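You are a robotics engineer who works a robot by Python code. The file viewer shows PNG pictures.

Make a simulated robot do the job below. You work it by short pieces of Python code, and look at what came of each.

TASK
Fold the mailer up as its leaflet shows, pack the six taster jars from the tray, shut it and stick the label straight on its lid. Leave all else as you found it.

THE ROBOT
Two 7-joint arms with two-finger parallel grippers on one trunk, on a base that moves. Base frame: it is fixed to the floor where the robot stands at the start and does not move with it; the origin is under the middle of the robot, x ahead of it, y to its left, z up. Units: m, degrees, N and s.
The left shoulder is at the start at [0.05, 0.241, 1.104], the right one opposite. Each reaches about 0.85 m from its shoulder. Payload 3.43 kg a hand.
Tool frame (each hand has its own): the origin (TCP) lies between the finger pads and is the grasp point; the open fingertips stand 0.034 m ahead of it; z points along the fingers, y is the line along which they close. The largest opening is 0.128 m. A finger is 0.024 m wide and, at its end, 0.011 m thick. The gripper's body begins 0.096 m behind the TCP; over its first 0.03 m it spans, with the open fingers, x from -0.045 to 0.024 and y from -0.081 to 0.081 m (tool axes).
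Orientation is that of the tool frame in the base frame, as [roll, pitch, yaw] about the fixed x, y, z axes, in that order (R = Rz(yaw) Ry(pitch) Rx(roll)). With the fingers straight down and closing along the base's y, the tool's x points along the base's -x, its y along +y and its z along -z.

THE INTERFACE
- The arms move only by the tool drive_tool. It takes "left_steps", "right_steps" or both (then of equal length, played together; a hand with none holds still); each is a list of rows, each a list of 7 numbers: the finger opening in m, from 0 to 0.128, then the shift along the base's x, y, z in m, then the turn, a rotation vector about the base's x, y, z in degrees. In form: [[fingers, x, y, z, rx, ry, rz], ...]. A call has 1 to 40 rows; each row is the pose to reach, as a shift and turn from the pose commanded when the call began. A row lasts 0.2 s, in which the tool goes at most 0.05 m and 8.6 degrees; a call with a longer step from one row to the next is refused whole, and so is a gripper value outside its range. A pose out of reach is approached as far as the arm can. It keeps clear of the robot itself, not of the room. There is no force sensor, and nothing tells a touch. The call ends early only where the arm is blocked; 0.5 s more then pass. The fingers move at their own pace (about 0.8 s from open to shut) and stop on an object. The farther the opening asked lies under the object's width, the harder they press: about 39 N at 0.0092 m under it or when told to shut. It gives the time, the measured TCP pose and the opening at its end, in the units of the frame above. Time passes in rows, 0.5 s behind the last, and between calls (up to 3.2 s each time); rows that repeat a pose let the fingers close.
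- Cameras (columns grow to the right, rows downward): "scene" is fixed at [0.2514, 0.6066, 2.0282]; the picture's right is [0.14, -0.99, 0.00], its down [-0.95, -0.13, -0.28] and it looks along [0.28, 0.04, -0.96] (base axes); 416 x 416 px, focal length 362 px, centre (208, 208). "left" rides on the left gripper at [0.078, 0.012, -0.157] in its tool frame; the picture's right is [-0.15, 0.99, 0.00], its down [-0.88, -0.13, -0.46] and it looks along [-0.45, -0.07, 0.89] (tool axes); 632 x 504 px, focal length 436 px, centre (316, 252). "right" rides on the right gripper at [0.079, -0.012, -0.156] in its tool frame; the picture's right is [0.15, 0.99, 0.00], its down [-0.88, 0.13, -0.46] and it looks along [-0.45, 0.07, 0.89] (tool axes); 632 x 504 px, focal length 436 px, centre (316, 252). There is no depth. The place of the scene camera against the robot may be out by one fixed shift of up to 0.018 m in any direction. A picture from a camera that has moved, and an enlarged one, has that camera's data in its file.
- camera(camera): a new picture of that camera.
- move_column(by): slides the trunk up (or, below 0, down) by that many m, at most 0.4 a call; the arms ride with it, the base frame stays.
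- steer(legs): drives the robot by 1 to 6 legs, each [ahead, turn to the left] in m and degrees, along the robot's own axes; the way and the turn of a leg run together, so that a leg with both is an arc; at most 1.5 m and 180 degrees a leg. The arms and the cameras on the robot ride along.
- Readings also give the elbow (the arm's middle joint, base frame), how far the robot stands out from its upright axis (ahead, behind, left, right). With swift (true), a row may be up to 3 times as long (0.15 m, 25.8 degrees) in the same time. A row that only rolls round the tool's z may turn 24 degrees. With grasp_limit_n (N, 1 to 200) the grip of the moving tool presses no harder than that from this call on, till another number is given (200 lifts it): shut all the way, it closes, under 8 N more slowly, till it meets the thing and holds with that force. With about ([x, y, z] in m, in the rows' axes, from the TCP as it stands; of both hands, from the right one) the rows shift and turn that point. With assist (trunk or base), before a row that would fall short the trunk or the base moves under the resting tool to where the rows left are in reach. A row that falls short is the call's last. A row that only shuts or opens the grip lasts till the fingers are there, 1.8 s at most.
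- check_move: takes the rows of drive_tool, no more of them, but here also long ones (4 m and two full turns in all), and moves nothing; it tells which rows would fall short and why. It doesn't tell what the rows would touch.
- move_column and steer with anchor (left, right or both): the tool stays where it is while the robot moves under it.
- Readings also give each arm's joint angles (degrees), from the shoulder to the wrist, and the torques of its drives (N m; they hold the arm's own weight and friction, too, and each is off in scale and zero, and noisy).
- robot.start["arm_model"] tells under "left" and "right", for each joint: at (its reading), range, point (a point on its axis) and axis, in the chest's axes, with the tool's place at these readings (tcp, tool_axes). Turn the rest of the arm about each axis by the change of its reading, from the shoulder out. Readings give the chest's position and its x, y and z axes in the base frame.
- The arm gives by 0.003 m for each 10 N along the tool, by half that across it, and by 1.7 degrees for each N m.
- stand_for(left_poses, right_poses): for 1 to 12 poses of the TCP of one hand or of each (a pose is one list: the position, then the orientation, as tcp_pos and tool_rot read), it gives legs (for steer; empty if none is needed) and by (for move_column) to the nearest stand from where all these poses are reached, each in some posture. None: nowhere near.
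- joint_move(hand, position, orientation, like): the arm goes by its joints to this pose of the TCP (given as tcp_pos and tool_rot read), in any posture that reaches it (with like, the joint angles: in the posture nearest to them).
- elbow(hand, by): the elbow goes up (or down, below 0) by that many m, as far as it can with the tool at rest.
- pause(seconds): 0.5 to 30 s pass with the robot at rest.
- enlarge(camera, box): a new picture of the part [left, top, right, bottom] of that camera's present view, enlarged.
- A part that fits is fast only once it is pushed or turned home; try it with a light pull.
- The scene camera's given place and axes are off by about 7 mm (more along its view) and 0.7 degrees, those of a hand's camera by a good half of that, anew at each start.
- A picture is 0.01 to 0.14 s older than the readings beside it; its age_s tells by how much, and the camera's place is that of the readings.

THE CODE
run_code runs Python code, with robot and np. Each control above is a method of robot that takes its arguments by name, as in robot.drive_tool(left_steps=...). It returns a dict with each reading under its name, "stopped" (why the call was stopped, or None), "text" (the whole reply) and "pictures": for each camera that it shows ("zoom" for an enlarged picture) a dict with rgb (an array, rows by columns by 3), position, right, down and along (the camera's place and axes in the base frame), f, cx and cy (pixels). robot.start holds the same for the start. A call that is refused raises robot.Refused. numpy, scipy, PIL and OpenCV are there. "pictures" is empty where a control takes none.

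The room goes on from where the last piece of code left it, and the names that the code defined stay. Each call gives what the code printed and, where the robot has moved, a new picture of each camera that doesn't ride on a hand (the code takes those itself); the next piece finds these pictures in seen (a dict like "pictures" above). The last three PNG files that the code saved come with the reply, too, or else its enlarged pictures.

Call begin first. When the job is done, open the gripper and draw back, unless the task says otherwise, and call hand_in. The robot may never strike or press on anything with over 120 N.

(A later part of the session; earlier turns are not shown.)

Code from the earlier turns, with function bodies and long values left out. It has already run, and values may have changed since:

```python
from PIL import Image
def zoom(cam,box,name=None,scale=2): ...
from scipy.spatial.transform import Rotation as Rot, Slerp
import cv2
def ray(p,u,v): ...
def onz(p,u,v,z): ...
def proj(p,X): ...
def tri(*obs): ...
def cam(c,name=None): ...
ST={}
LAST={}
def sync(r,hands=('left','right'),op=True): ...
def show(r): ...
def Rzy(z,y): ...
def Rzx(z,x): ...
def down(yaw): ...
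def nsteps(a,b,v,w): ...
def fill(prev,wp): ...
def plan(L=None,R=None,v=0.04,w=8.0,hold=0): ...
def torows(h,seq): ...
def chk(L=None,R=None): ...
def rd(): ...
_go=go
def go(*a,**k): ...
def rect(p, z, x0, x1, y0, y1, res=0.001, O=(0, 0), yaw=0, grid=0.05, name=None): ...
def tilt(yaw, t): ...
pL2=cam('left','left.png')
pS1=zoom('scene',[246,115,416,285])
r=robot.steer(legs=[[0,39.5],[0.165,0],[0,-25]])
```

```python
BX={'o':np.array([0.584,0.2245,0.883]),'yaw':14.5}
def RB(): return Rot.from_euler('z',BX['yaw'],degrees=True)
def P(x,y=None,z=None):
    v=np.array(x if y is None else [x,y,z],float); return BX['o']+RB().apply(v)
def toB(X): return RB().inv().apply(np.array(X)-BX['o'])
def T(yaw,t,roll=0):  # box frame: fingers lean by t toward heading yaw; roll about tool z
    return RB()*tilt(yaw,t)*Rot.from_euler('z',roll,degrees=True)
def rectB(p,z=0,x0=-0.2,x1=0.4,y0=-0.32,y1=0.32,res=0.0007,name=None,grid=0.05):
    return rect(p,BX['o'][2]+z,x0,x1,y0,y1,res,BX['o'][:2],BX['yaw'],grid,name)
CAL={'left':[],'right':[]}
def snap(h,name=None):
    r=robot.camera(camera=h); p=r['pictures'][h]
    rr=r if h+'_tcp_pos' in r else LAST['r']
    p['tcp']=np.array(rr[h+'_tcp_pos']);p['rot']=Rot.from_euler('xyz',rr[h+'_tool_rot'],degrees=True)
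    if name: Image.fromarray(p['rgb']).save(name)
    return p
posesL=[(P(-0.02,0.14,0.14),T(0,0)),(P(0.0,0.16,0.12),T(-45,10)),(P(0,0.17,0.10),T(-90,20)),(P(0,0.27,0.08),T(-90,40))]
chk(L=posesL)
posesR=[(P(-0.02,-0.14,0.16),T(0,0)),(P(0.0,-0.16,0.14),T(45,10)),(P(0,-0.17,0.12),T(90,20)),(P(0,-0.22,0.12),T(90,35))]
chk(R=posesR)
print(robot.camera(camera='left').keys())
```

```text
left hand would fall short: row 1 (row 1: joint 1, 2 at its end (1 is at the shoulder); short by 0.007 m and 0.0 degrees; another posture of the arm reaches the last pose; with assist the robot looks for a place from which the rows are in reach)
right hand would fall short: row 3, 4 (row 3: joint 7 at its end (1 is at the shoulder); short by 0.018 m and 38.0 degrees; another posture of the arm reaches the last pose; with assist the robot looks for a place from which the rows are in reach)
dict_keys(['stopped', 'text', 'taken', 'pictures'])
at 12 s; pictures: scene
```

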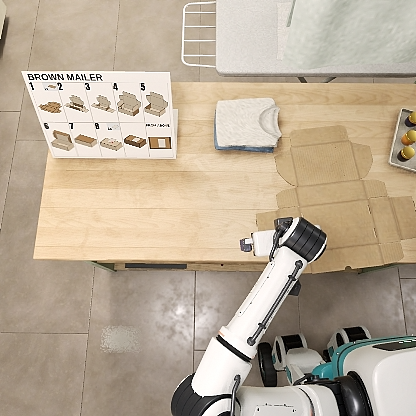

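```python
from scipy.optimize import least_squares
AM=robot.start['arm_model']
def chest():
    r=LAST['r']; return np.array(r['chest position']),np.array(r['chest axes']).T
def _rod(a,t):
    K=np.array([[0,-a[2],a[1]],[a[2],0,-a[0]],[-a[1],a[0],0]]);return np.eye(3)+np.sin(t)*K+(1-np.cos(t))*K@K
_AX={h:[np.array(a)/np.linalg.norm(a) for a in AM[h]['axis']] for h in AM}
def fk(h,q,ch=None):
    m=AM[h];R,t=(chest()[::-1] if ch is None else ch[::-1]);pts=[];axs=[]
    for i in range(7):
        p=np.array(m['point'][i]);pts.append(R@p+t);axs.append(R@_AX[h][i])
        Ri=_rod(_AX[h][i],np.radians(q[i]-m['at'][i]));t=t+R@(p-Ri@p);R=R@Ri
    return R@np.array(m['tcp'])+t,R@np.array(m['tool_axes']).T,np.array(pts),np.array(axs)
LIM={h:np.array(AM[h]['range']) for h in AM}
def ik(h,pos,rot,q0,ch=None,it=60,center=0.15):
    q=np.array(q0,float);lo,hi=LIM[h].T;Rm=rot.as_matrix();mid=(lo+hi)/2;hw=(hi-lo)/2
    for k in range(it):
        p,R,pts,ax=fk(h,q,ch)
        e=np.r_[pos-p,0.3*Rot.from_matrix(Rm@R.T).as_rotvec()]
        J=np.vstack([np.cross(ax,p-pts).T,0.3*ax.T])
        Ji=J.T@np.linalg.inv(J@J.T+1e-4*np.eye(6))
        g=-center*((q-mid)/hw)**7*(k<it-8)
        dq=Ji@e+(np.eye(7)-Ji@J)@g
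        dq*=min(1,0.3/max(1e-9,abs(dq).max()))
        q=np.clip(q+np.degrees(dq),lo,hi)
    p,R,pts,ax=fk(h,q,ch)
    return q,np.linalg.norm(pos-p),np.degrees(Rot.from_matrix(Rm@R.T).magnitude()),float(np.min(np.minimum(q-lo,hi-q))),pts[3]
def iks(h,pos,rot,n=14,seed=0,ch=None):
    rng=np.random.default_rng(seed);out=[]
    for i in range(n):
        q,e,er,mg,el=ik(h,pos,rot,rng.uniform(*LIM[h].T),ch,it=80)
        if e<0.003 and er<1 and not any(abs(q-o[0]).max()<25 for o in out): out.append((q,mg,el))
    return sorted(out,key=lambda o:-o[1])
r=rd()
for h in('left','right'):
    print(fk(h,r[h+'_joint angles'])[0],r[h+'_tcp_pos'])
for h,ps in(('left',posesL),('right',posesR)):
    for pos,rot in ps:
        print(h,toB(pos))
        for q,mg,el in iks(h,pos,rot): print('   ',np.round(q),round(mg),toB(el))
```

```text
[0.4366 0.4778 1.2011] [0.4358, 0.4789, 1.201]
[ 0.578  -0.0323  1.201 ] [0.5778, -0.0319, 1.1999]
left [-0.02  0.14  0.14]
    [ 102.   35.  -97.  101.  -80.   88. -116.] 27 [-0.167   0.4021  0.383 ]
left [-0.    0.16  0.12]
    [  92.   44.  -88.  106.  -91.   83. -164.] 8 [-0.1907  0.4419  0.3376]
    [-57. 144.  51. 106. 110. -58.  12.] 3 [-0.202   0.4097  0.4608]
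left [-0.    0.17  0.1 ]
    [ 75.  48. -71.  99.  94. -84. -41.] 31 [-0.2124  0.4589  0.2777]
    [-56. 143.  40.  99. -46.  49. 122.] 4 [-0.2081  0.4194  0.4582]
left [-0.    0.27  0.08]
    [ 50.  59. -45.  87. 108. -84. -71.] 31 [-0.2888  0.4994  0.2291]
    [ 44.  56. -36.  87. -77.  88. 110.] 27 [-0.288   0.4901  0.2087]
    [ 109.  -11.  130.   87.  -97.  -94. -158.] 12 [-0.1306  0.2002  0.4167]
    [-56. 133.  20.  87.  -8.  54.  72.] 10 [-0.2405  0.4646  0.436 ]
right [-0.02 -0.14  0.16]
    [ 106.   36.  -98.  101.  -77.   89. -115.] 26 [-0.1633 -0.4043  0.3978]
right [ 0.   -0.16  0.14]
    [  94.   45.  -87.  107.  -89.   85. -162.] 10 [-0.1844 -0.445   0.3463]
    [-54. 143.  52. 107. 112. -60.  12.] 4 [-0.202  -0.4154  0.4684]
right [ 0.   -0.17  0.12]
    [ 78.  50. -71. 101.  96. -85. -39.] 30 [-0.2053 -0.464   0.2893]
    [-57. 138.  46. 101. 129. -54. -53.] 9 [-0.2095 -0.4375  0.4495]
    [-53. 141.  40. 101. -45.  51. 123.] 6 [-0.2098 -0.4255  0.4676]
right [-0.   -0.22  0.12]
    [ 62.  59. -56.  97. -74.  82. 124.] 33 [-0.2586 -0.499   0.2592]
    [ 59.  58. -51.  97. 105. -84. -56.] 31 [-0.2581 -0.496   0.2501]
    [-49. 132.  27.  97. -22.  50.  93.] 15 [-0.2413 -0.4629  0.4569]
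    [-57. 125.  42.  97. 144. -54. -77.] 9 [-0.2491 -0.4866  0.4188]
    [ 121.  -18.  136.   97. -102.  -86. -152.] 5 [-0.1581 -0.1545  0.4718]
at 13 s; pictures: scene
```

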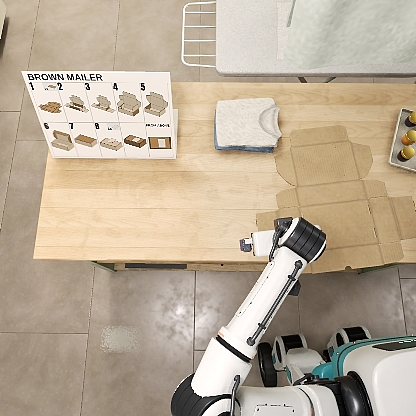

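```python
def jm(h,pos,rot,like=None):
    kw={} if like is None else {'like':[float(x) for x in like]}
    r=robot.joint_move(hand=h,position=[float(x) for x in pos],orientation=[float(x) for x in rot.as_euler('xyz',degrees=True)],**kw)
    LAST['r']=r; ST[h][0]=np.array(pos,float);ST[h][1]=rot; show(r)
    if r['stopped']: sync(r,(h,),op=False)
    return r
for h,s in(('left',1),('right',-1)):
    pos,rot=P(-0.04,0.2*s,0.25),T(-45*s,15)
    q,e,er,mg,el=ik(h,pos,rot,[100,35,-97,101,100,-88,20]);print(np.round(q),e,mg)
    try: jm(h,pos,rot,q)
    except robot.Refused as ex: print('refused',ex)
```

```text
[114.  55. -91. 112. 107. -87.  13.] 3.3306690738754696e-16 27.71314924721956
left [0.4956, 0.4089, 1.1324] [179.8, 14.9, 149.6] op 0.128 err mm [ 0.4  0.8 -0.6] deg [ 0.2 -0.   0.2] q [110.8, 54.4, -87.0, 112.2, 105.3, -89.1, 14.4]
right [0.5777, -0.0319, 1.1999] [180.0, 10.2, -164.8] op 0.1279 err mm [ 0.  -1.5 -1.6] deg [0. 0. 0.] q [138.5, 54.5, -106.0, 111.0, -64.2, 97.1, -125.1]
[115.  56. -91. 114. 107. -88.  15.] 2.9504581591051765e-16 27.39472580792578
left [0.4956, 0.4088, 1.1327] [179.8, 14.9, 149.6] op 0.128 err mm [ 0.4  0.7 -0.3] deg [ 0.2 -0.   0.2] q [110.9, 54.4, -86.9, 112.2, 105.4, -89.2, 14.4]
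right [0.5944, 0.02, 1.134] [-179.9, 15.0, -120.4] op 0.1279 err mm [-1.  -0.9  1. ] deg [-0.  -0.1  0.1] q [112.2, 56.4, -88.1, 113.6, 105.9, -89.0, 15.0]
at 23 s; pictures: scene
```

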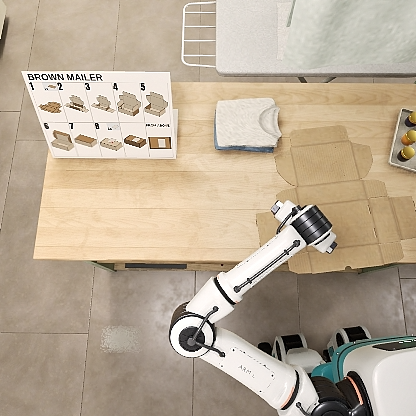

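```python
def park(s): return (P(-0.08,0.30*s,0.25),T(-45*s,15))
for h,s in(('left',1),('right',-1)):
    o='R' if h=='left' else 'L'; me='L' if h=='left' else 'R'
    go(**{o:[park(-s)]},quiet=True)
    for pos,rot in [(P(-0.02,0.12*s,0.14),T(0,0)),(P(-0.03,0.05*s,0.09),T(10*s,-10)),(P(0.0,0.14*s,0.12),T(-45*s,10)),(P(0,0.15*s,0.10),T(-90*s,5)),(P(0.04,0.13*s,0.12),T(-125*s,10)),(P(0,0.2*s,0.12),T(-90*s,35))]:
        go(**{me:[(pos,rot)]},quiet=True); rd()
        CAL[h].append(snap(h))
    go(**{me:[park(s)]},quiet=True)
def sheet(ps,name,nc=3):
    ims=[p['rgb'] if isinstance(p,dict) else p for p in ps]
    while len(ims)%nc: ims.append(np.zeros_like(ims[0]))
    Image.fromarray(np.vstack([np.hstack(ims[i:i+nc]) for i in range(0,len(ims),nc)])).save(name)
sheet(CAL['left'],'a.png');sheet(CAL['right'],'b.png')
```

```text
at 53 s; pictures: scene, a.png, b.png
```

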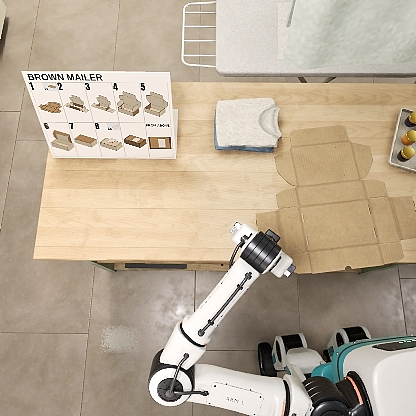

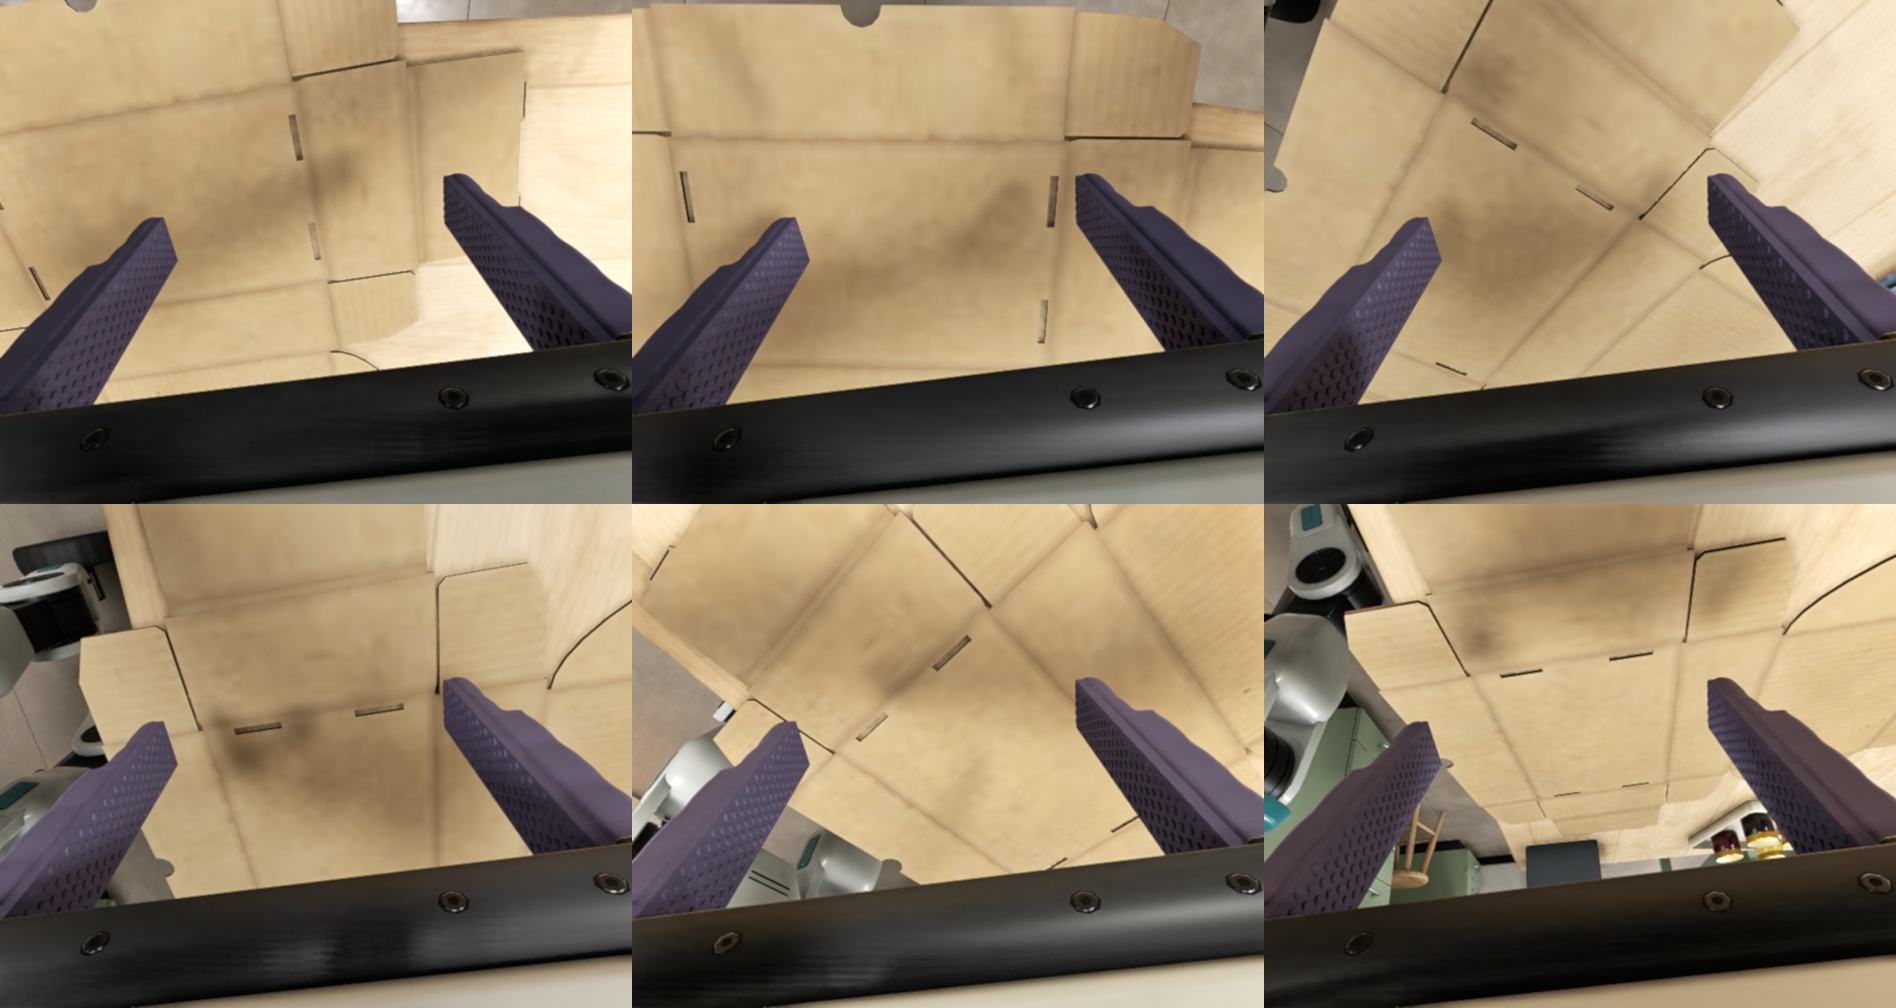

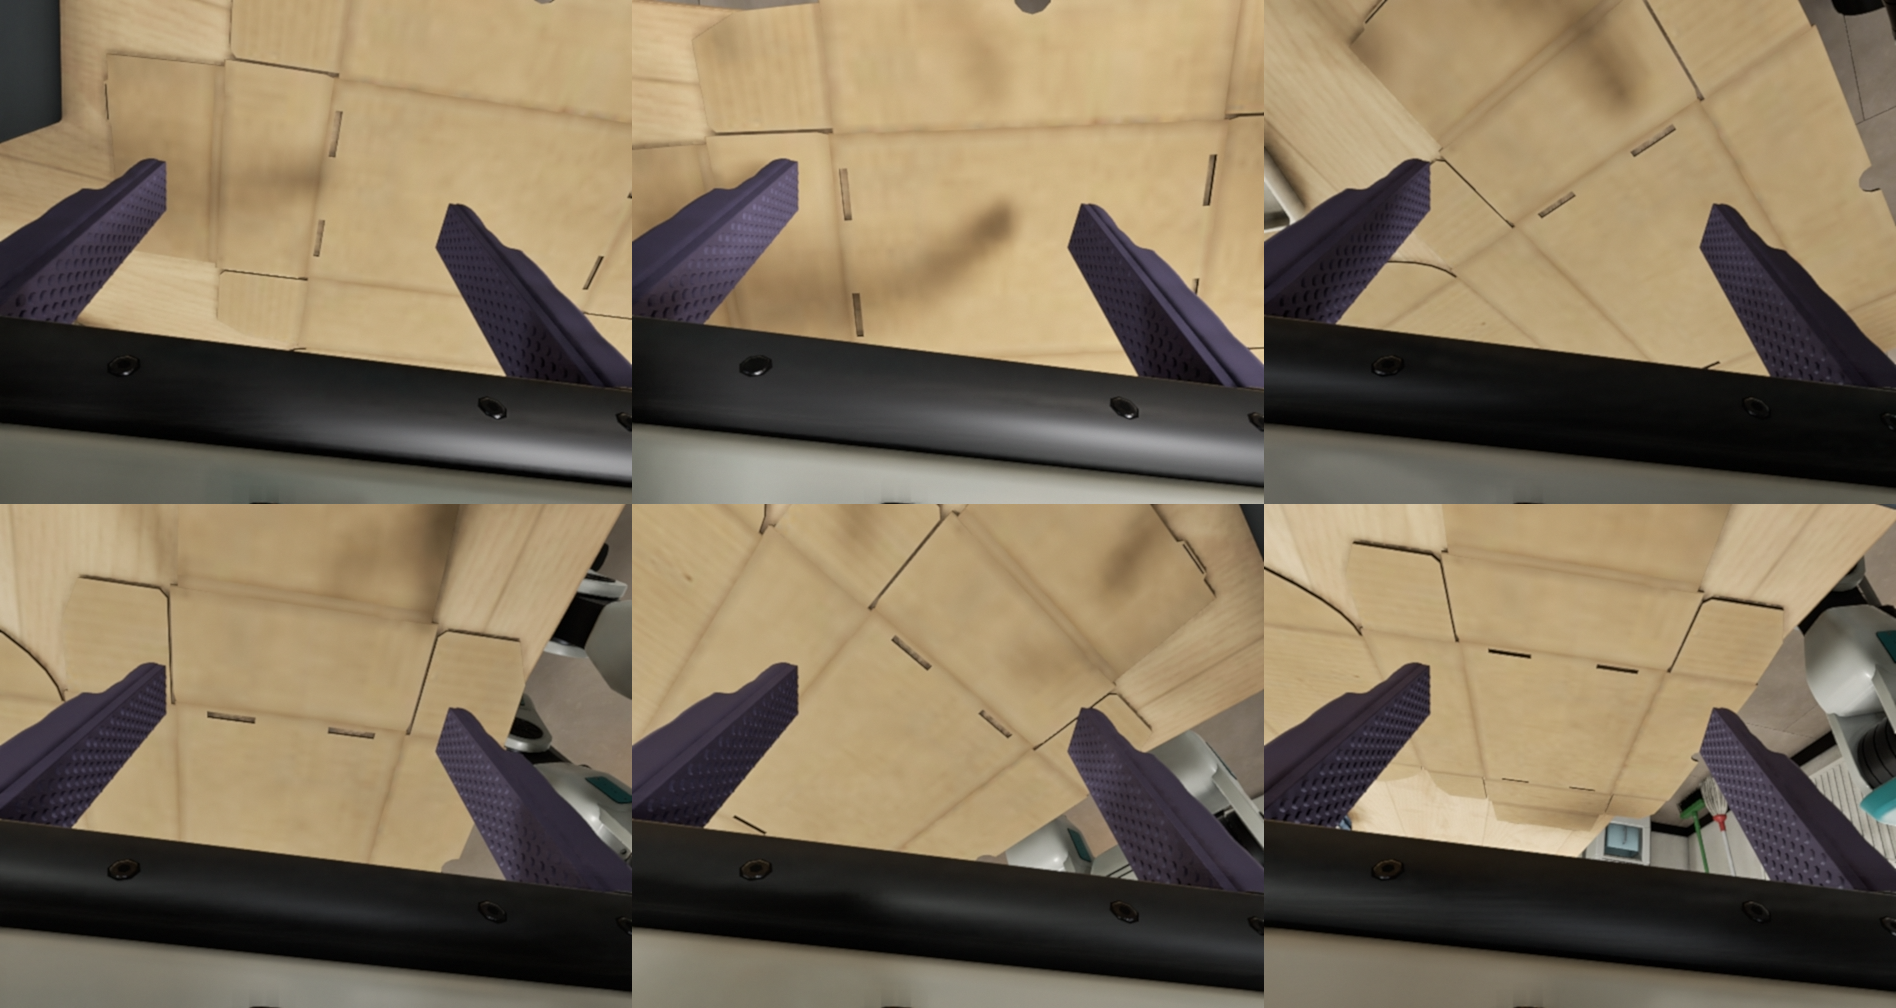

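```python
OBS={'left':[
 dict(LF1=(292,115),LF2=(299,159),LB1=(311,223),LB2=(318,260),RB1=(31,267),RB2=(47,299),cLF=(294,78),cLB=(329,282)),
 dict(LF1=(1054,177),LF2=(1051,226),LB1=(1045,300),LB2=(1042,343),RF1=(684,172),RF2=(691,222),cLF=(1066,138),cRF=(670,133)),
 dict(LF1=(1473,121),LF2=(1516,147),LB1=(1577,188),LB2=(1613,208),cLF=(1444,92),cLB=(1641,218),RB1=(1436,363),RB2=(1467,374)),
 dict(LF1=(235,732),LF2=(281,726),LB1=(355,714),LB2=(403,708),cLF=(200,730),cLB=(437,693)),
 dict(LF1=(858,740),LF2=(886,716),LB1=(935,668),LB2=(969,637),cLF=(833,753),cLB=(991,607),RB1=(1112,831)),
 dict(LF1=(1501,676),LF2=(1542,672),LB1=(1610,659),LB2=(1652,655),cLF=(1468,676),cLB=(1686,641),RF1=(1555,796),RF2=(1580,793),RB1=(1622,786),RB2=(1648,784))],
'right':[
 dict(RF1=(339,112),RF2=(333,156),RB1=(321,220),RB2=(317,256),cRF=(338,75),cRB=(307,279),LB1=(601,257),LB2=(586,289)),
 dict(RF1=(843,169),RF2=(848,219),RB1=(856,293),RB2=(860,336),cRF=(832,131),LF1=(1213,155),LF2=(1208,205),cLF=(1227,116)),
 dict(RF1=(1674,127),RF2=(1632,154),RB1=(1574,194),RB2=(1539,215),cRF=(1702,99),cRB=(1513,226)),
 dict(RB2=(208,715),RB1=(255,720),RF2=(328,731),RF1=(374,736),cRB=(173,703),cRF=(409,734)),
 dict(RB2=(893,637),RB1=(929,668),RF2=(980,712),RF1=(1011,736),cRB=(871,608),cRF=(1035,749),LB2=(734,817),LB1=(766,833)),
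 dict(RB2=(1489,652),RB1=(1530,656),RF2=(1597,667),RF1=(1637,670),cRB=(1457,640),cRF=(1669,671),LB2=(1502,779),LB1=(1529,781),LF2=(1570,788),LF1=(1595,790))]}
names=['LF1','LF2','LB1','LB2','RF1','RF2','RB1','RB2','cLF','cLB','cRF','cRB']
init=np.array([[-.055,.11],[-.025,.11],[.025,.11],[.055,.11],[-.055,-.11],[-.025,-.11],[.025,-.11],[.055,-.11],[-.077,.114],[.077,.114],[-.077,-.114],[.077,-.114]])
def corr(p,c):
    A=np.array([p['right'],p['down'],p['along']]).T
    A=Rot.from_matrix(A).as_matrix()
    q=dict(p);q['position']=np.array(p['position'])+A@c[:3]
    A2=A@Rot.from_rotvec(c[3:6]).as_matrix();q['right'],q['down'],q['along']=A2.T
    return q
def res(x):
    out=[];pts=x[13:37].reshape(12,2);k=37
    for hi,h in enumerate(('left','right')):
        c=x[hi*6:hi*6+6];out+=list(c[:3]/0.004)+list(c[3:]/0.008)
        for i,ob in enumerate(OBS[h]):
            n=x[k:k+6];k+=6;out+=list(n[:3]/0.0006)+list(n[3:]/0.002)
            p=corr(CAL[h][i],c+n)
            X=np.array([P(*pts[names.index(nm)],x[12]) for nm in ob])
            out+=list((proj(p,X)-(np.array(list(ob.values()))-[632*(i%3),504*(i//3)])).ravel()/0.8)
    return np.array(out)
x0=np.r_[np.zeros(13),init.ravel(),np.zeros(72)]
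s=least_squares(res,x0,x_scale=0.001,max_nfev=15)
x=s.x;print(np.sqrt(np.mean(s.fun**2)),x[:6],x[6:12],x[12]);print(dict(zip(names,x[13:37].reshape(12,2).round(4).tolist())))
print(x[37:].reshape(12,6)*1000)
CC={'left':x[:6].copy(),'right':x[6:12].copy()}
for h in CC:
    p=corr(CAL[h][0],CC[h])
    for pp in (CAL[h][0],p): print(h,proj(pp,[p['tcp']+p['rot'].apply([a,b,0.034]) for b in(-.064,.064) for a in(.012,-.012)]).round(0).tolist())
```

```text
0.6682616585186804 [ 0.0033 -0.0004  0.0021  0.0084  0.0084  0.0032] [ 0.0031  0.0063  0.0045  0.004   0.0024 -0.0047] -1.7821687597209128e-05
{'LF1': [-0.0515, 0.113], 'LF2': [-0.022, 0.1133], 'LB1': [0.0262, 0.1139], 'LB2': [0.0561, 0.1145], 'RF1': [-0.0488, -0.104], 'RF2': [-0.0191, -0.1034], 'RB1': [0.0288, -0.103], 'RB2': [0.0586, -0.1026], 'cLF': [-0.0734, 0.118], 'cLB': [0.0778, 0.1202], 'cRF': [-0.0707, -0.1086], 'cRB': [0.08, -0.1074]}
[[ 0.5112 -0.3259 -0.1894  1.1901  1.6626 -0.2345]
 [-0.272   0.3926  0.1993 -0.6509 -0.7277  0.0532]
 [-0.3671  0.4683 -0.1393 -1.6004 -1.5732  0.6046]
 [ 0.498  -0.204  -0.1451  0.7092  1.6091  0.1757]
 [-0.1802 -0.1794  0.1083  0.1117  0.0286  0.1034]
 [-0.1162 -0.1598  0.214   0.7638 -0.4749 -0.5008]
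 [-0.3215  0.3005 -0.0446 -1.0221 -0.8749 -0.5785]
 [ 0.084  -0.248  -0.0381  1.272   0.1308 -0.9832]
 [-0.0698 -0.0271 -0.1311 -0.0749 -0.0899 -0.6966]
 [ 0.0922  0.0767  0.0637 -0.2575  0.2806  0.0945]
 [-0.0185 -0.142   0.1532  0.5003 -0.2722  0.7686]
 [ 0.3036  0.1821  0.0991 -0.1691  0.9762  1.1037]]
left [[182.0, 209.0], [196.0, 255.0], [460.0, 170.0], [460.0, 219.0]]
left [[169.0, 214.0], [184.0, 260.0], [450.0, 173.0], [450.0, 223.0]]
right [[175.0, 177.0], [174.0, 226.0], [451.0, 216.0], [437.0, 261.0]]
right [[163.0, 162.0], [164.0, 212.0], [446.0, 204.0], [432.0, 250.0]]
at 53 s; pictures: none, as the robot has not moved
```

```python
TIP={'left':[(163,218),(177,260),(444,178),(445,218)],'right':[(165,162),(166,205),(449,205),(436,247)]}
def res2(x):
    out=list(res(x[:-3]));hw,zt,hy=x[-3:]
    out+=[(zt-0.034)/0.001,(hy-0.064)/0.0005]
    for hi,h in enumerate(('left','right')):
        p=corr(CAL[h][0],x[hi*6:hi*6+6])
        out+=list((proj(p,[p['tcp']+p['rot'].apply([a,b,zt]) for b in(-hy,hy) for a in(hw,-hw)])-np.array(TIP[h])).ravel()/1.5)
    return np.array(out)
s=least_squares(res2,np.r_[x,0.012,0.034,0.064],x_scale=0.001,max_nfev=15)
x=s.x;print(np.sqrt(np.mean(s.fun**2)),x[:6],x[6:12],x[12],x[-3:],s.fun[-16:]*1.5)
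CC={'left':x[:6].copy(),'right':x[6:12].copy()}
pts=x[13:37].reshape(12,2);c=pts.mean(0)
a=np.degrees(np.arctan2((init[:,0]*(pts-c)[:,1]-init[:,1]*(pts-c)[:,0]).sum(),(init*(pts-c)).sum()))
BX['o']=P(c[0],c[1],x[12]);BX['yaw']+=a;print(BX)
def snap(h,name=None):
    p=corr(robot.camera(camera=h)['pictures'][h],CC[h])
    if name: Image.fromarray(p['rgb']).save(name)
    return p
def zoomh(h,box,name=None,scale=1): return corr(zoom(h,box,name,scale),CC[h])
rectB(corr(CAL['left'][0],CC['left']),0,-0.16,0.16,0.0,0.29,0.0004,'a.png',0.02)
rectB(corr(CAL['right'][0],CC['right']),0,-0.16,0.16,-0.29,0.0,0.0004,'b.png',0.02)
go(L=[(P(-0.02,0.30,0.06),T(-90,40),0.128)])
zoomh('left',[200,100,440,290],'c.png');
```

```text
0.7484082841226878 [ 0.0056 -0.0006  0.0013  0.0068  0.0061  0.0042] [ 0.0024  0.0079  0.0036  0.0052  0.002  -0.0038] 0.0009719700329181704 [0.0105 0.0334 0.0644] [ 2.6115 -0.4091  1.6855 -2.7007  2.1295 -1.3121  1.8526  1.787  -0.3776  1.2295 -1.331   2.3271 -1.5115  0.2089 -0.9544 -1.4553]
{'o': array([0.5868, 0.2312, 0.884 ]), 'yaw': np.float64(15.088919170159699)}
left [0.4882, 0.5161, 0.9445] [-179.9, 40.2, 105.2] op 0.128 err mm [-1.2  0.5  0.5] deg [-0.2  0.   0. ] q [77.2, 69.9, -89.4, 87.5, 127.0, -69.6, -83.8]
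right [0.5813, -0.0873, 1.1311] [179.9, 15.1, -120.5] op 0.1279 err mm [-0.4 -1.3 -1.9] deg [0.1 0.  0. ] q [107.9, 75.6, -80.5, 118.5, 107.1, -95.9, 2.3]
at 55 s; pictures: scene, a.png, b.png, c.png
```

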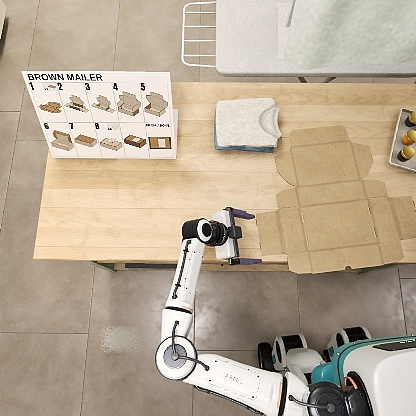

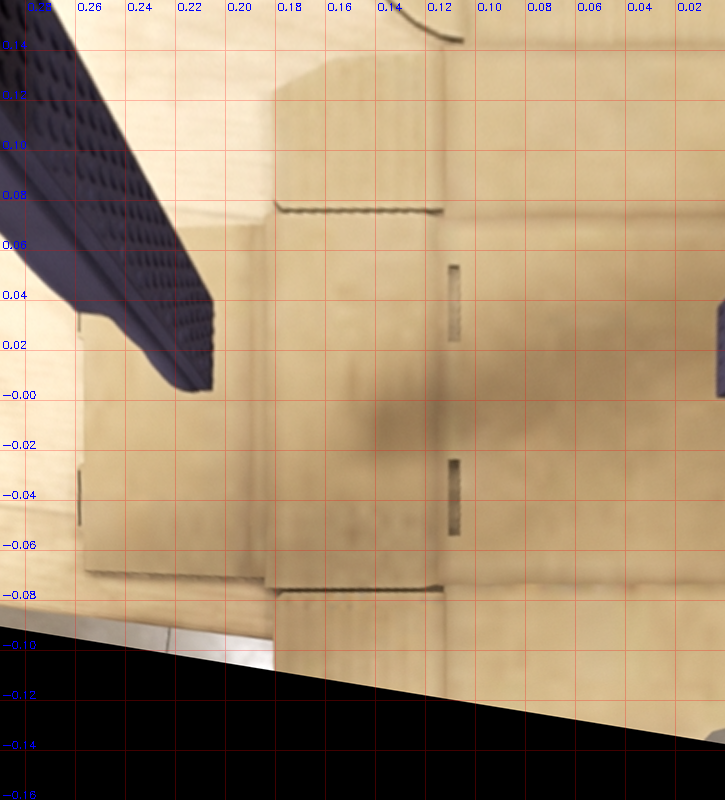

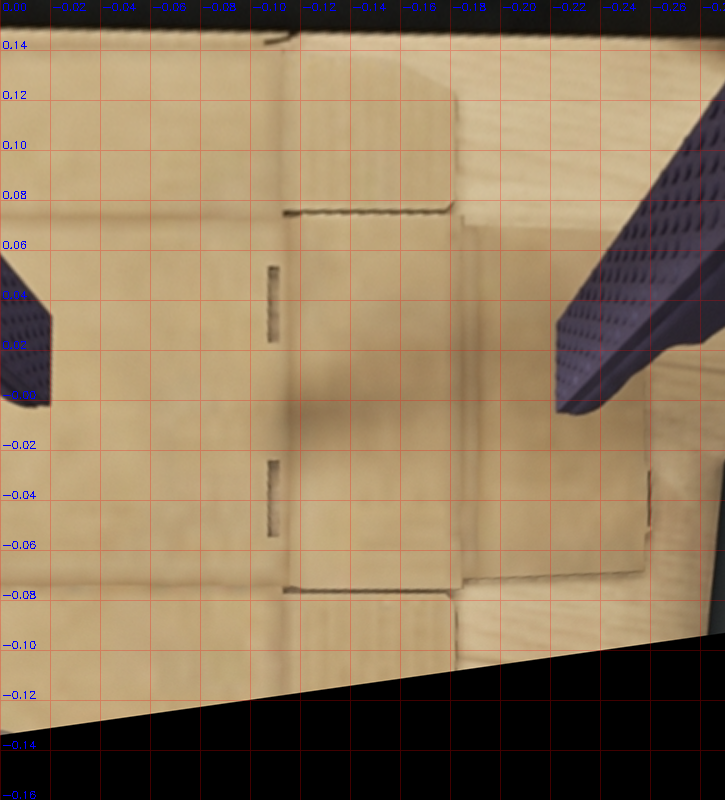

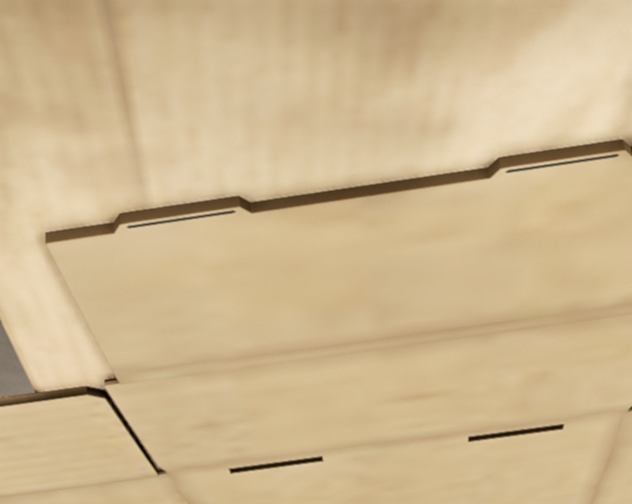

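```python
def at(pt,rot,off=(0,0,0.034),op=None):   # tool point 'off' at box point pt
    return (P(pt)-rot.apply(off),rot,op)
def tipB(h,off=(0,0,0.034),r=None):
    r=r or LAST['r']; return toB(np.array(r[h+'_tcp_pos'])+Rot.from_euler('xyz',r[h+'_tool_rot'],degrees=True).apply(off))
rotH=T(80,25); eH=(0.0105,0,0.034)
go(L=[(P(-0.02,0.26,0.10),T(-90,40),0.128)],R=[at((-0.0,-0.06,0.06),rotH,eH,0.0)],quiet=True)
for z in (0.012,0.006,0.004,0.002,0.0,-0.002,-0.004):
    r=go(R=[at((-0.0,-0.06,z),rotH,eH,0.0)],v=0.015,hold=1,quiet=True)
    print(z,tipB('right',eH),r['right_joint torques'],r['right_opening'])
p=snap('left','a.png'); print(proj(p,P(0,-0.06,0)))
u,v=proj(p,P(0,-0.06,0.02)); zoomh('left',[int(u-60),int(v-48),int(u+60),int(v+48)],'b.png');snap('right','c.png');
```

```text
0.012 [ 0.0001 -0.0596  0.0121] [14.06, 0.6, 4.91, 1.81, 0.09, 0.35, 0.02] 0.0
0.006 [ 0.0002 -0.0594  0.0074] [13.87, 0.63, 4.9, 1.32, 0.22, 0.31, -0.02] 0.0
0.004 [-0.0006 -0.0597  0.005 ] [14.0, -0.11, 5.07, 1.51, 0.15, 0.29, -0.11] 0.0
0.002 [ 0.0001 -0.0601  0.0021] [14.21, -0.02, 5.06, 1.22, 0.12, 0.34, -0.05] 0.0
0.0 [-0.     -0.0595  0.0002] [13.57, 0.23, 5.23, 1.32, 0.12, 0.32, -0.07] 0.0
-0.002 [ 0.     -0.0594 -0.0001] [12.9, 1.23, 4.28, 1.1, 0.09, 0.18, -0.05] 0.0
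-0.004 [-0.     -0.0595 -0.0001] [12.48, 0.62, 3.95, 0.86, -0.05, 0.02, -0.08] 0.0
[348.5628 278.1635]
at 61 s; pictures: scene, a.png, b.png, c.png
```

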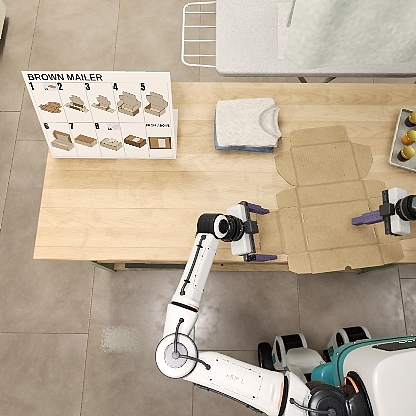

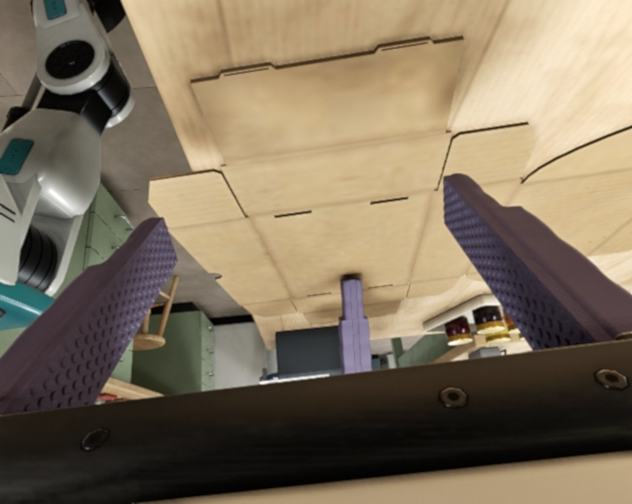

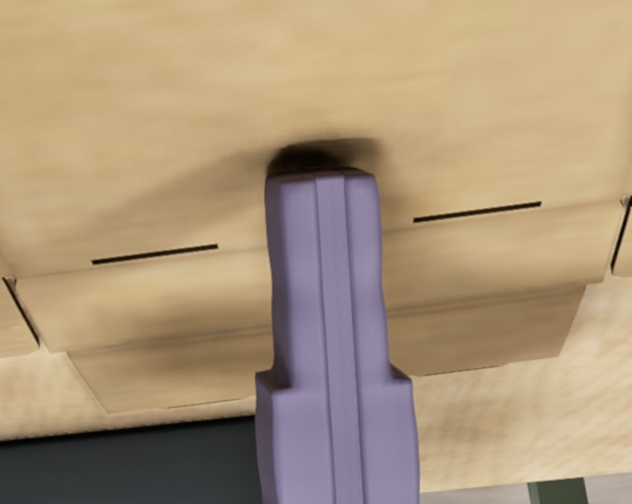

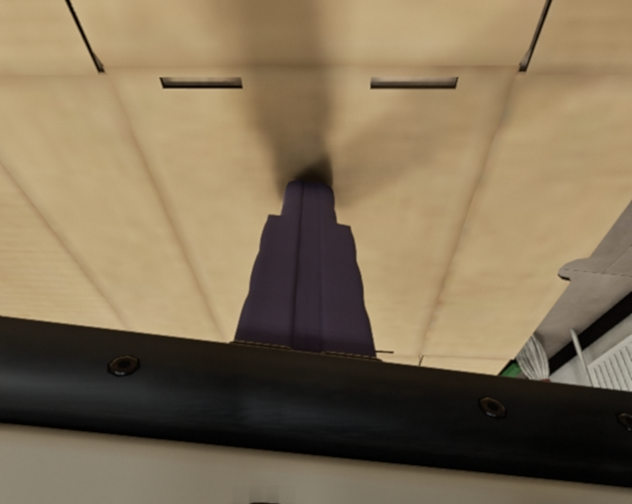

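```python
p=corr(CAL['left'][0],CC['left']);zt=BX['o'][2]-0.002
print([toB(onz(p,u,v,zt)) for u,v in((400,23),(560,16))])
p=corr(CAL['left'][1],CC['left']);print([toB(onz(p,u-632,v,zt)) for u,v in((1195,103),(1263,109))])
p=corr(CAL['right'][1],CC['right']);print([toB(onz(p,u-632,v,zt)) for u,v in((640,1),(720,6))])
rotF=T(-25,45); eF=(-0.0105,0,0.034)
pathF=[(-0.17,0.07,0.03),(-0.165,0.07,-0.022),(-0.127,0.07,-0.022),(-0.126,0.07,0.0),(-0.121,0.07,0.02),(-0.109,0.07,0.036),(-0.092,0.07,0.047),(-0.076,0.07,0.05)]
chk(L=[at((-0.12,0.15,0.08),rotF,eF,0.0)]+[at(q,rotF,eF,0.0) for q in pathF])
```

```text
[array([-0.0958,  0.1826, -0.002 ]), array([-0.084 ,  0.2779, -0.002 ])]
[array([-0.0967,  0.1849, -0.002 ]), array([-0.0939,  0.2229, -0.002 ])]
[array([-0.143 , -0.2065, -0.002 ]), array([-0.1395, -0.1658, -0.002 ])]
left hand would fall short: row 1, 2, 3, 4, 5, 6, 7, 8, 9 (row 1: joint 4 at its end (1 is at the shoulder); short by 0.052 m and 21.0 degrees; the last pose is in reach with the trunk moved by -0.25 m; with assist the robot looks for a place from which the rows are in reach)
at 61 s; pictures: scene
```

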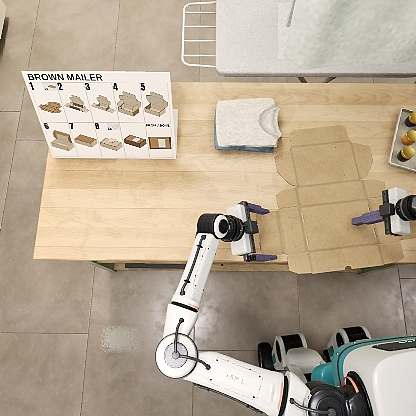

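```python
go(R=[at((-0.0,-0.06,0.09),rotH,eH,0.0)],L=[(P(-0.02,0.22,0.14),T(-70,20),0.128)],quiet=True)
r=robot.steer(legs=[[-0.10,0]]); LAST['r']=r; sync(r,op=False); print(r['robot x, y, heading'])
go(R=[at((-0.0,-0.06,0.09),rotH,eH,0.0)],L=[(P(-0.02,0.12,0.14),T(-45,10),0.128)],quiet=True)
# wire model of the mailer
def rotpts(pts,p0,ax,deg): return (Rot.from_rotvec(np.array(ax,float)*np.radians(deg)).apply(np.array(pts,float)-p0)+p0)
def model(F=0,B=0,eLF=0,eRF=0,eLB=0,eRB=0,L=0,Ls=0,Li=0,R=0,Rs=0,Ri=0,lid=0,tuck=0,fL=0,fR=0):
    M={}
    z=lambda l:np.array([[a,b,0] for a,b in l],float)
    M['base']=z([(-.074,-.1155),(.074,-.1155),(.074,.1155),(-.074,.1155)])
    for s,n in((1,'L'),(-1,'R')):
        for t,m in((-1,'F'),(1,'B')): M['slot'+n+m]=z([(t*.024,s*.106),(t*.054,s*.106),(t*.054,s*.111),(t*.024,s*.111)])
    W={'F':F,'B':B};E={'LF':eLF,'RF':eRF,'LB':eLB,'RB':eRB}
    for t,m in((-1,'F'),(1,'B')):
        f=lambda q:rotpts(q,[t*.074,0,0],[0,-t,0],W[m])
        M[m]=f(z([(t*.074,-.1125),(t*.142,-.1125),(t*.142,.1125),(t*.074,.1125)]))
        for s,n in((1,'L'),(-1,'R')):
            M['e'+n+m]=f(rotpts(z([(t*.0765,s*.1125),(t*.0765,s*.1805),(t*.123,s*.1805),(t*.137,s*.156),(t*.140,s*.1125)]),[0,s*.1125,0],[s,0,0],E[n+m]))
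    fb=lambda q:rotpts(rotpts(q,[.142,0,0],[0,-1,0],lid),[.074,0,0],[0,-1,0],B)
    M['lid']=fb(z([(.142,-.105),(.288,-.105),(.288,.105),(.142,.105)]))
    M['tuck']=fb(rotpts(z([(.288,-.101),(.338,-.101),(.351,-.088),(.351,.088),(.338,.101),(.288,.101)]),[.288,0,0],[0,-1,0],tuck))
    for s,n,a,(o,sp,i) in((1,'L',fL,(L,Ls,Li)),(-1,'R',fR,(R,Rs,Ri))):
        M['f'+n]=fb(rotpts(z([(.144,s*.105),(.152,s*.125),(.175,s*.148),(.207,s*.166),(.261,s*.166),(.283,s*.105)]),[0,s*.105,0],[s,0,0],a))
        f1=lambda q:rotpts(q,[0,s*.1155,0],[s,0,0],o);f2=lambda q:f1(rotpts(q,[0,s*.1845,0],[s,0,0],sp));f3=lambda q:f2(rotpts(q,[0,s*.191,0],[s,0,0],i))
        M[n]=f1(z([(-.075,s*.1155),(.075,s*.1155),(.075,s*.1845),(-.075,s*.1845)]))
        M[n+'i']=f3(z([(-.071,s*.191),(.071,s*.191),(.068,s*.2565),(-.068,s*.2565)]))
    return M
ANG={}
def overlay(p,name=None,scale=1,keys=None,**kw):
    im=cv2.resize(p['rgb'],None,fx=scale,fy=scale,interpolation=cv2.INTER_CUBIC)
    for k,q in model(**{**ANG,**kw}).items():
        if keys and k not in keys: continue
        W=P(q)
        if ((W-p['position'])@np.array(p['along'])).min()<0.02: continue
        cv2.polylines(im,[np.round((proj(p,W)*scale-0.5)*16).astype(np.int32)],True,(0,160,255),1,cv2.LINE_AA,4)
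    if name: Image.fromarray(im).save(name)
    return im
pl=snap('left');pr=snap('right');overlay(pl,'a.png',1.5);overlay(pr,'b.png',1.5);
```

```text
[0.0219, 0.0783, 15.4]
at 65 s; pictures: scene, a.png, b.png
```

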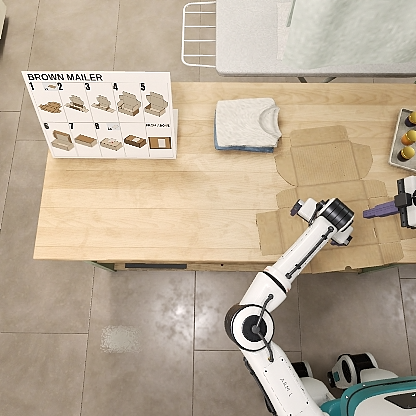

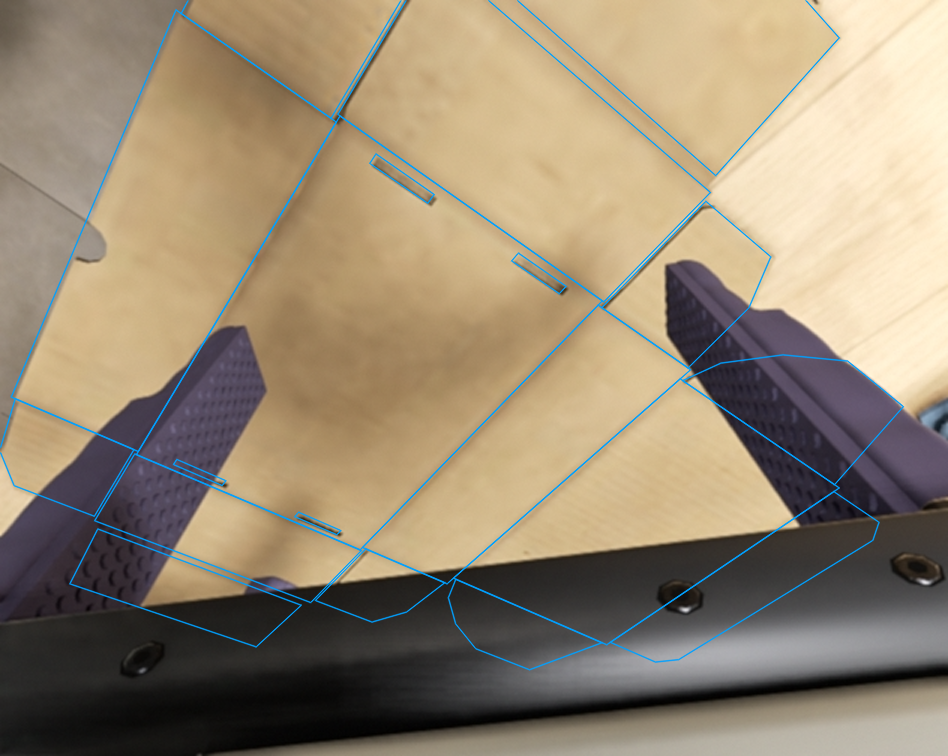

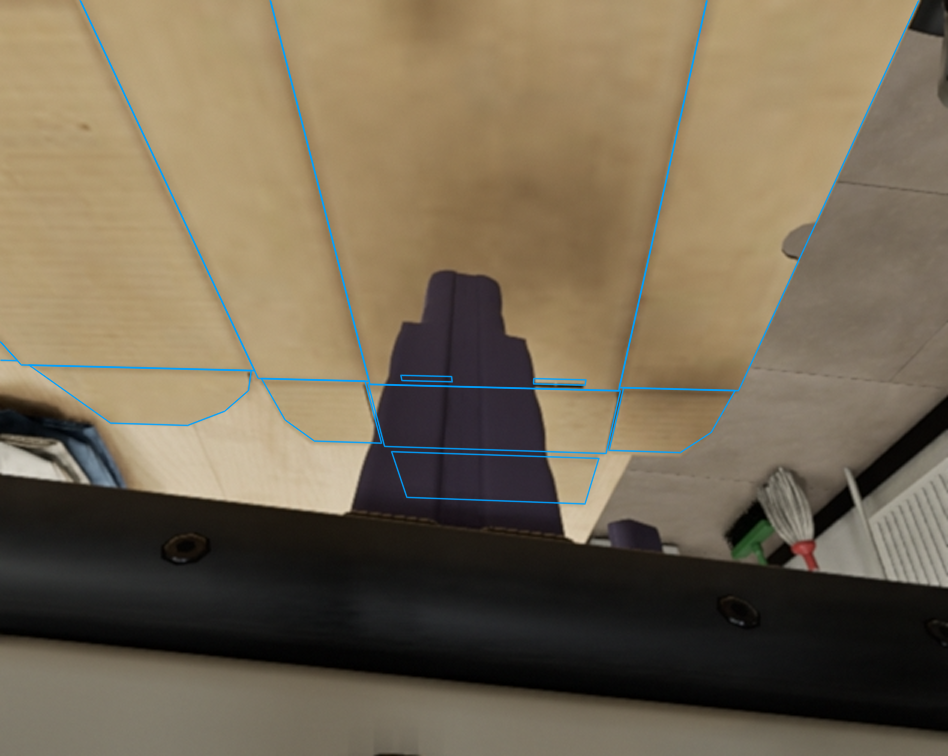

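```python
rotF=T(-12,45); eF=(-0.0105,0,0.034)
pathF=[(-0.165,0.075,0.04),(-0.162,0.075,-0.020),(-0.126,0.075,-0.020),(-0.126,0.075,0.0),(-0.121,0.075,0.02),(-0.109,0.075,0.036),(-0.092,0.075,0.047),(-0.078,0.075,0.05)]
c=chk(L=[at((-0.12,0.10,0.08),rotF,eF,0.0)]+[at(q,rotF,eF,0.0) for q in pathF])
if 'every row' in c['text']:
    go(L=[at((-0.12,0.10,0.08),rotF,eF,0.0),at(pathF[0],rotF,eF,0.0)],R=[at((-0.01,-0.07,0.02),rotH,eH,0.0)],quiet=True)
    go(R=[at((-0.01,-0.07,-0.004),rotH,eH,0.0)],v=0.01,quiet=True)
    go(L=[at(q,rotF,eF,0.0) for q in pathF[1:3]],v=0.02)
    go(L=[at(q,rotF,eF,0.0) for q in pathF[3:6]],v=0.01)
    overlay(snap('left'),'a.png',F=50);overlay(snap('right'),'b.png',F=50)
```

```text
every row is in reach
left [0.4138, 0.2688, 0.8807] [-179.7, 44.9, -176.6] op 0.0 err mm [-0.4 -0.3  0.1] deg [-0.2  0.1  0.1] q [79.3, 32.7, -118.2, 129.8, 13.9, -78.3, 105.4]
right [0.5962, 0.1591, 0.9195] [-179.9, 25.0, -84.8] op 0.0 err mm [0.4 3.  4.3] deg [ 0.  -0.1  0.1] q [80.2, 28.2, -89.1, 73.4, 98.2, -63.7, -38.7]
left [0.4303, 0.2737, 0.9349] [-179.8, 44.7, -176.5] op 0.0 err mm [-0.3  0.2 -1.7] deg [-0.2  0.3  0.3] q [87.7, 34.5, -113.6, 132.8, 25.1, -77.7, 101.6]
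right [0.5987, 0.1596, 0.9214] [-179.4, 25.6, -84.6] op 0.0 err mm [2.9 3.5 6.2] deg [ 0.6 -0.5  0.1] q [80.5, 28.5, -88.8, 73.9, 98.1, -63.3, -38.4]
at 72 s; pictures: scene, a.png, b.png
```

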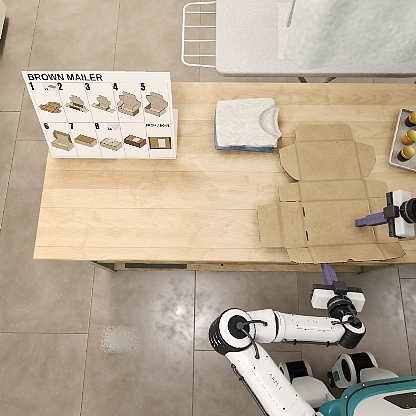

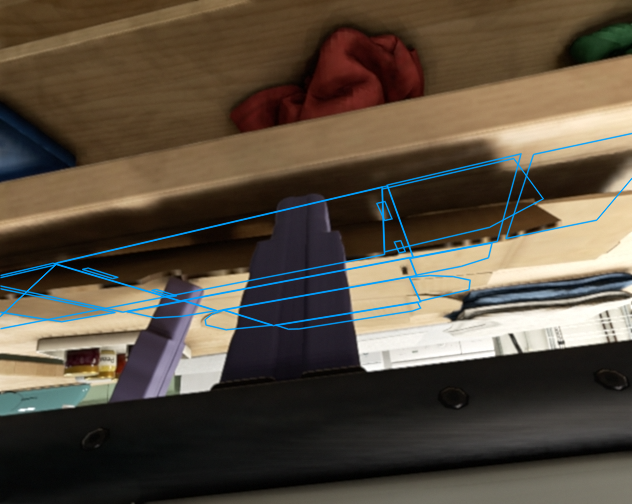

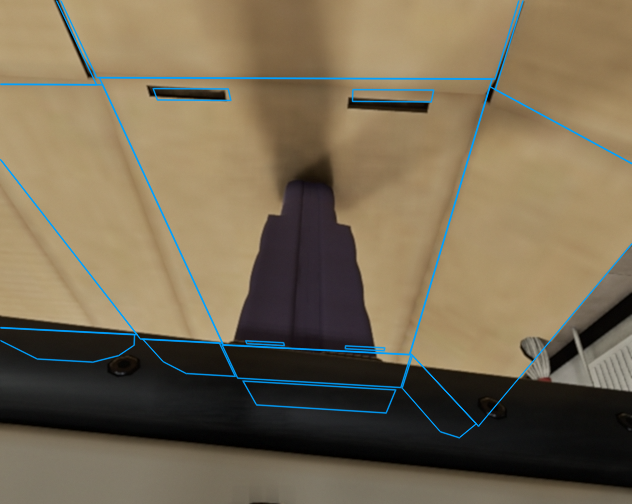

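```python
go(L=[at(q,rotF,eF,0.0) for q in pathF[4:1:-1]]+[at((-0.17,0.075,-0.02),rotF,eF),at((-0.18,0.10,0.06),rotF,eF)],v=0.015,quiet=True)
go(R=[at((-0.01,-0.07,0.02),rotH,eH,0.0)],v=0.015,quiet=True)
go(R=[(P(-0.0,-0.02,0.12),T(90,0),0.128)],L=[(P(-0.12,0.25,0.12),T(-45,30))],quiet=True)
pr=snap('right');overlay(pr,'b.png',1.5);
```

```text
['left hand out of reach, approached as far as the arm can: row 13 (row 13: joint 4 at its end (1 is at the shoulder); short by 0.005 m and 0.0 degrees)']
['left hand out of reach, approached as far as the arm can: row 1 (row 1: joint 4 at its end (1 is at the shoulder); short by 0.035 m and 7.0 degrees)']
at 77 s; pictures: scene, b.png
```

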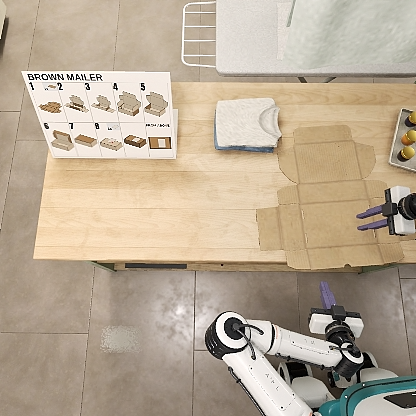

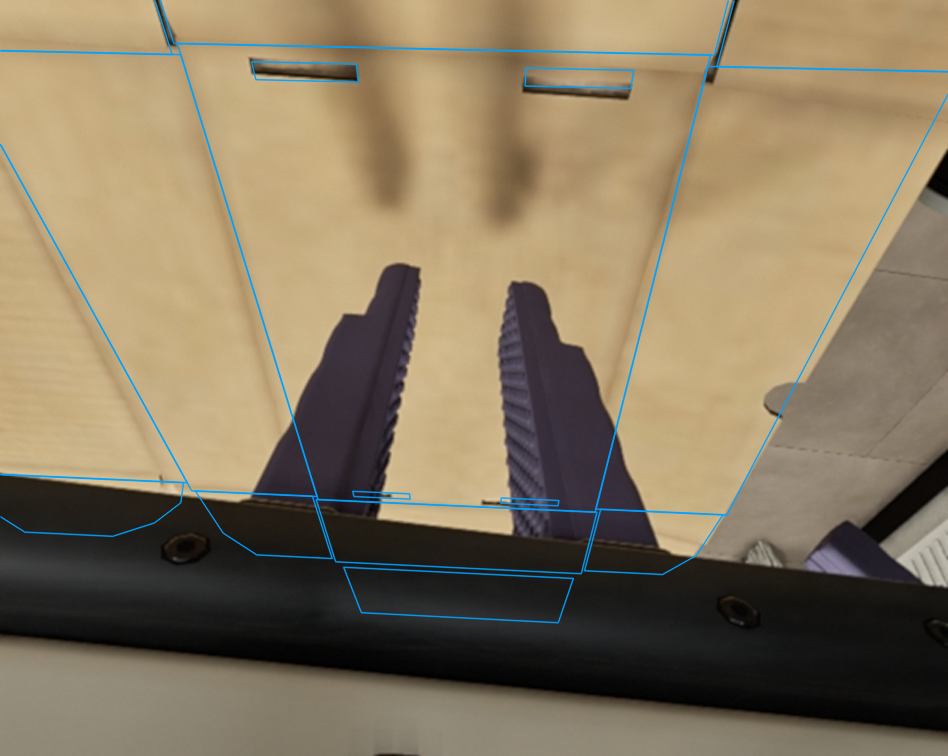

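```python
class Short(Exception): pass
def go(L=None,R=None,v=0.04,w=8.0,hold=0,quiet=False,check=True,**kw):
    if check:
        out=plan(L,R,0.15,30)
        if len(next(iter(out.values())))<=40 and all(np.degrees((s[1]*ST[h][1].inv()).magnitude())<175 for h in out for s in out[h]):
            c=robot.check_move(**{h+'_steps':torows(h,out[h]) for h in out})
            if 'every row is in reach' not in c['text']: raise Short(c['text'])
    r=_go(L,R,v,w,hold,quiet,**kw)
    if 'out of reach' in r['text'] or r['stopped']:
        sync(r,op=False); raise Short(str(r['stopped'])+str([l for l in r['text'].split('\n') if 'reach' in l or 'robot itself' in l]))
    return r
show(LAST['r'])
go(L=[(P(-0.12,0.14,0.10),T(-20,30))],check=False)
go(R=[(P(-0.0,-0.02,0.12),T(90,0),0.128)],L=[(P(-0.08,0.25,0.14),T(-55,25))])
pr=snap('right');overlay(pr,'b.png',1.5);pl=snap('left');overlay(pl,'a.png',1.5);
```

```text
left [0.3648, 0.2737, 0.9295] [179.7, 44.6, -177.7] op 0.0 err mm [0. 0. 0.] deg [0. 0. 0.] q [83.8, 36.5, -117.0, 144.0, 17.7, -87.1, 105.6]
right [0.5946, 0.1653, 0.9495] [-180.0, 19.8, -83.0] op 0.0258 err mm [0. 0. 0.] deg [0. 0. 0.] q [85.0, 24.4, -89.3, 71.6, 97.8, -71.1, -36.6]
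left [0.4353, 0.3363, 0.9814] [-179.8, 30.3, 175.4] op 0.0 err mm [ 0.8  1.2 -2.6] deg [-0.2 -0.3  0.2] q [101.2, 48.9, -110.6, 127.4, 59.8, -61.5, 67.9]
right [0.5945, 0.1652, 0.9491] [-180.0, 19.8, -83.0] op 0.0258 err mm [-0.1 -0.1 -0.4] deg [0. 0. 0.] q [84.0, 24.3, -89.7, 71.3, 97.3, -70.1, -36.9]
left [0.4447, 0.4506, 1.0221] [-179.9, 25.1, 140.4] op 0.0 err mm [ 0.2 -1.1 -1.9] deg [-0.1 -0.   0.3] q [105.8, 63.4, -107.9, 104.9, 103.2, -60.6, -17.1]
right [0.5925, 0.2114, 1.0049] [179.9, 0.1, -75.0] op 0.128 err mm [ 0.5 -0.4  0.9] deg [ 0.1  0.1 -0.1] q [93.3, 0.6, -93.8, 47.4, 95.1, -89.4, -43.1]
at 80 s; pictures: scene, b.png, a.png
```

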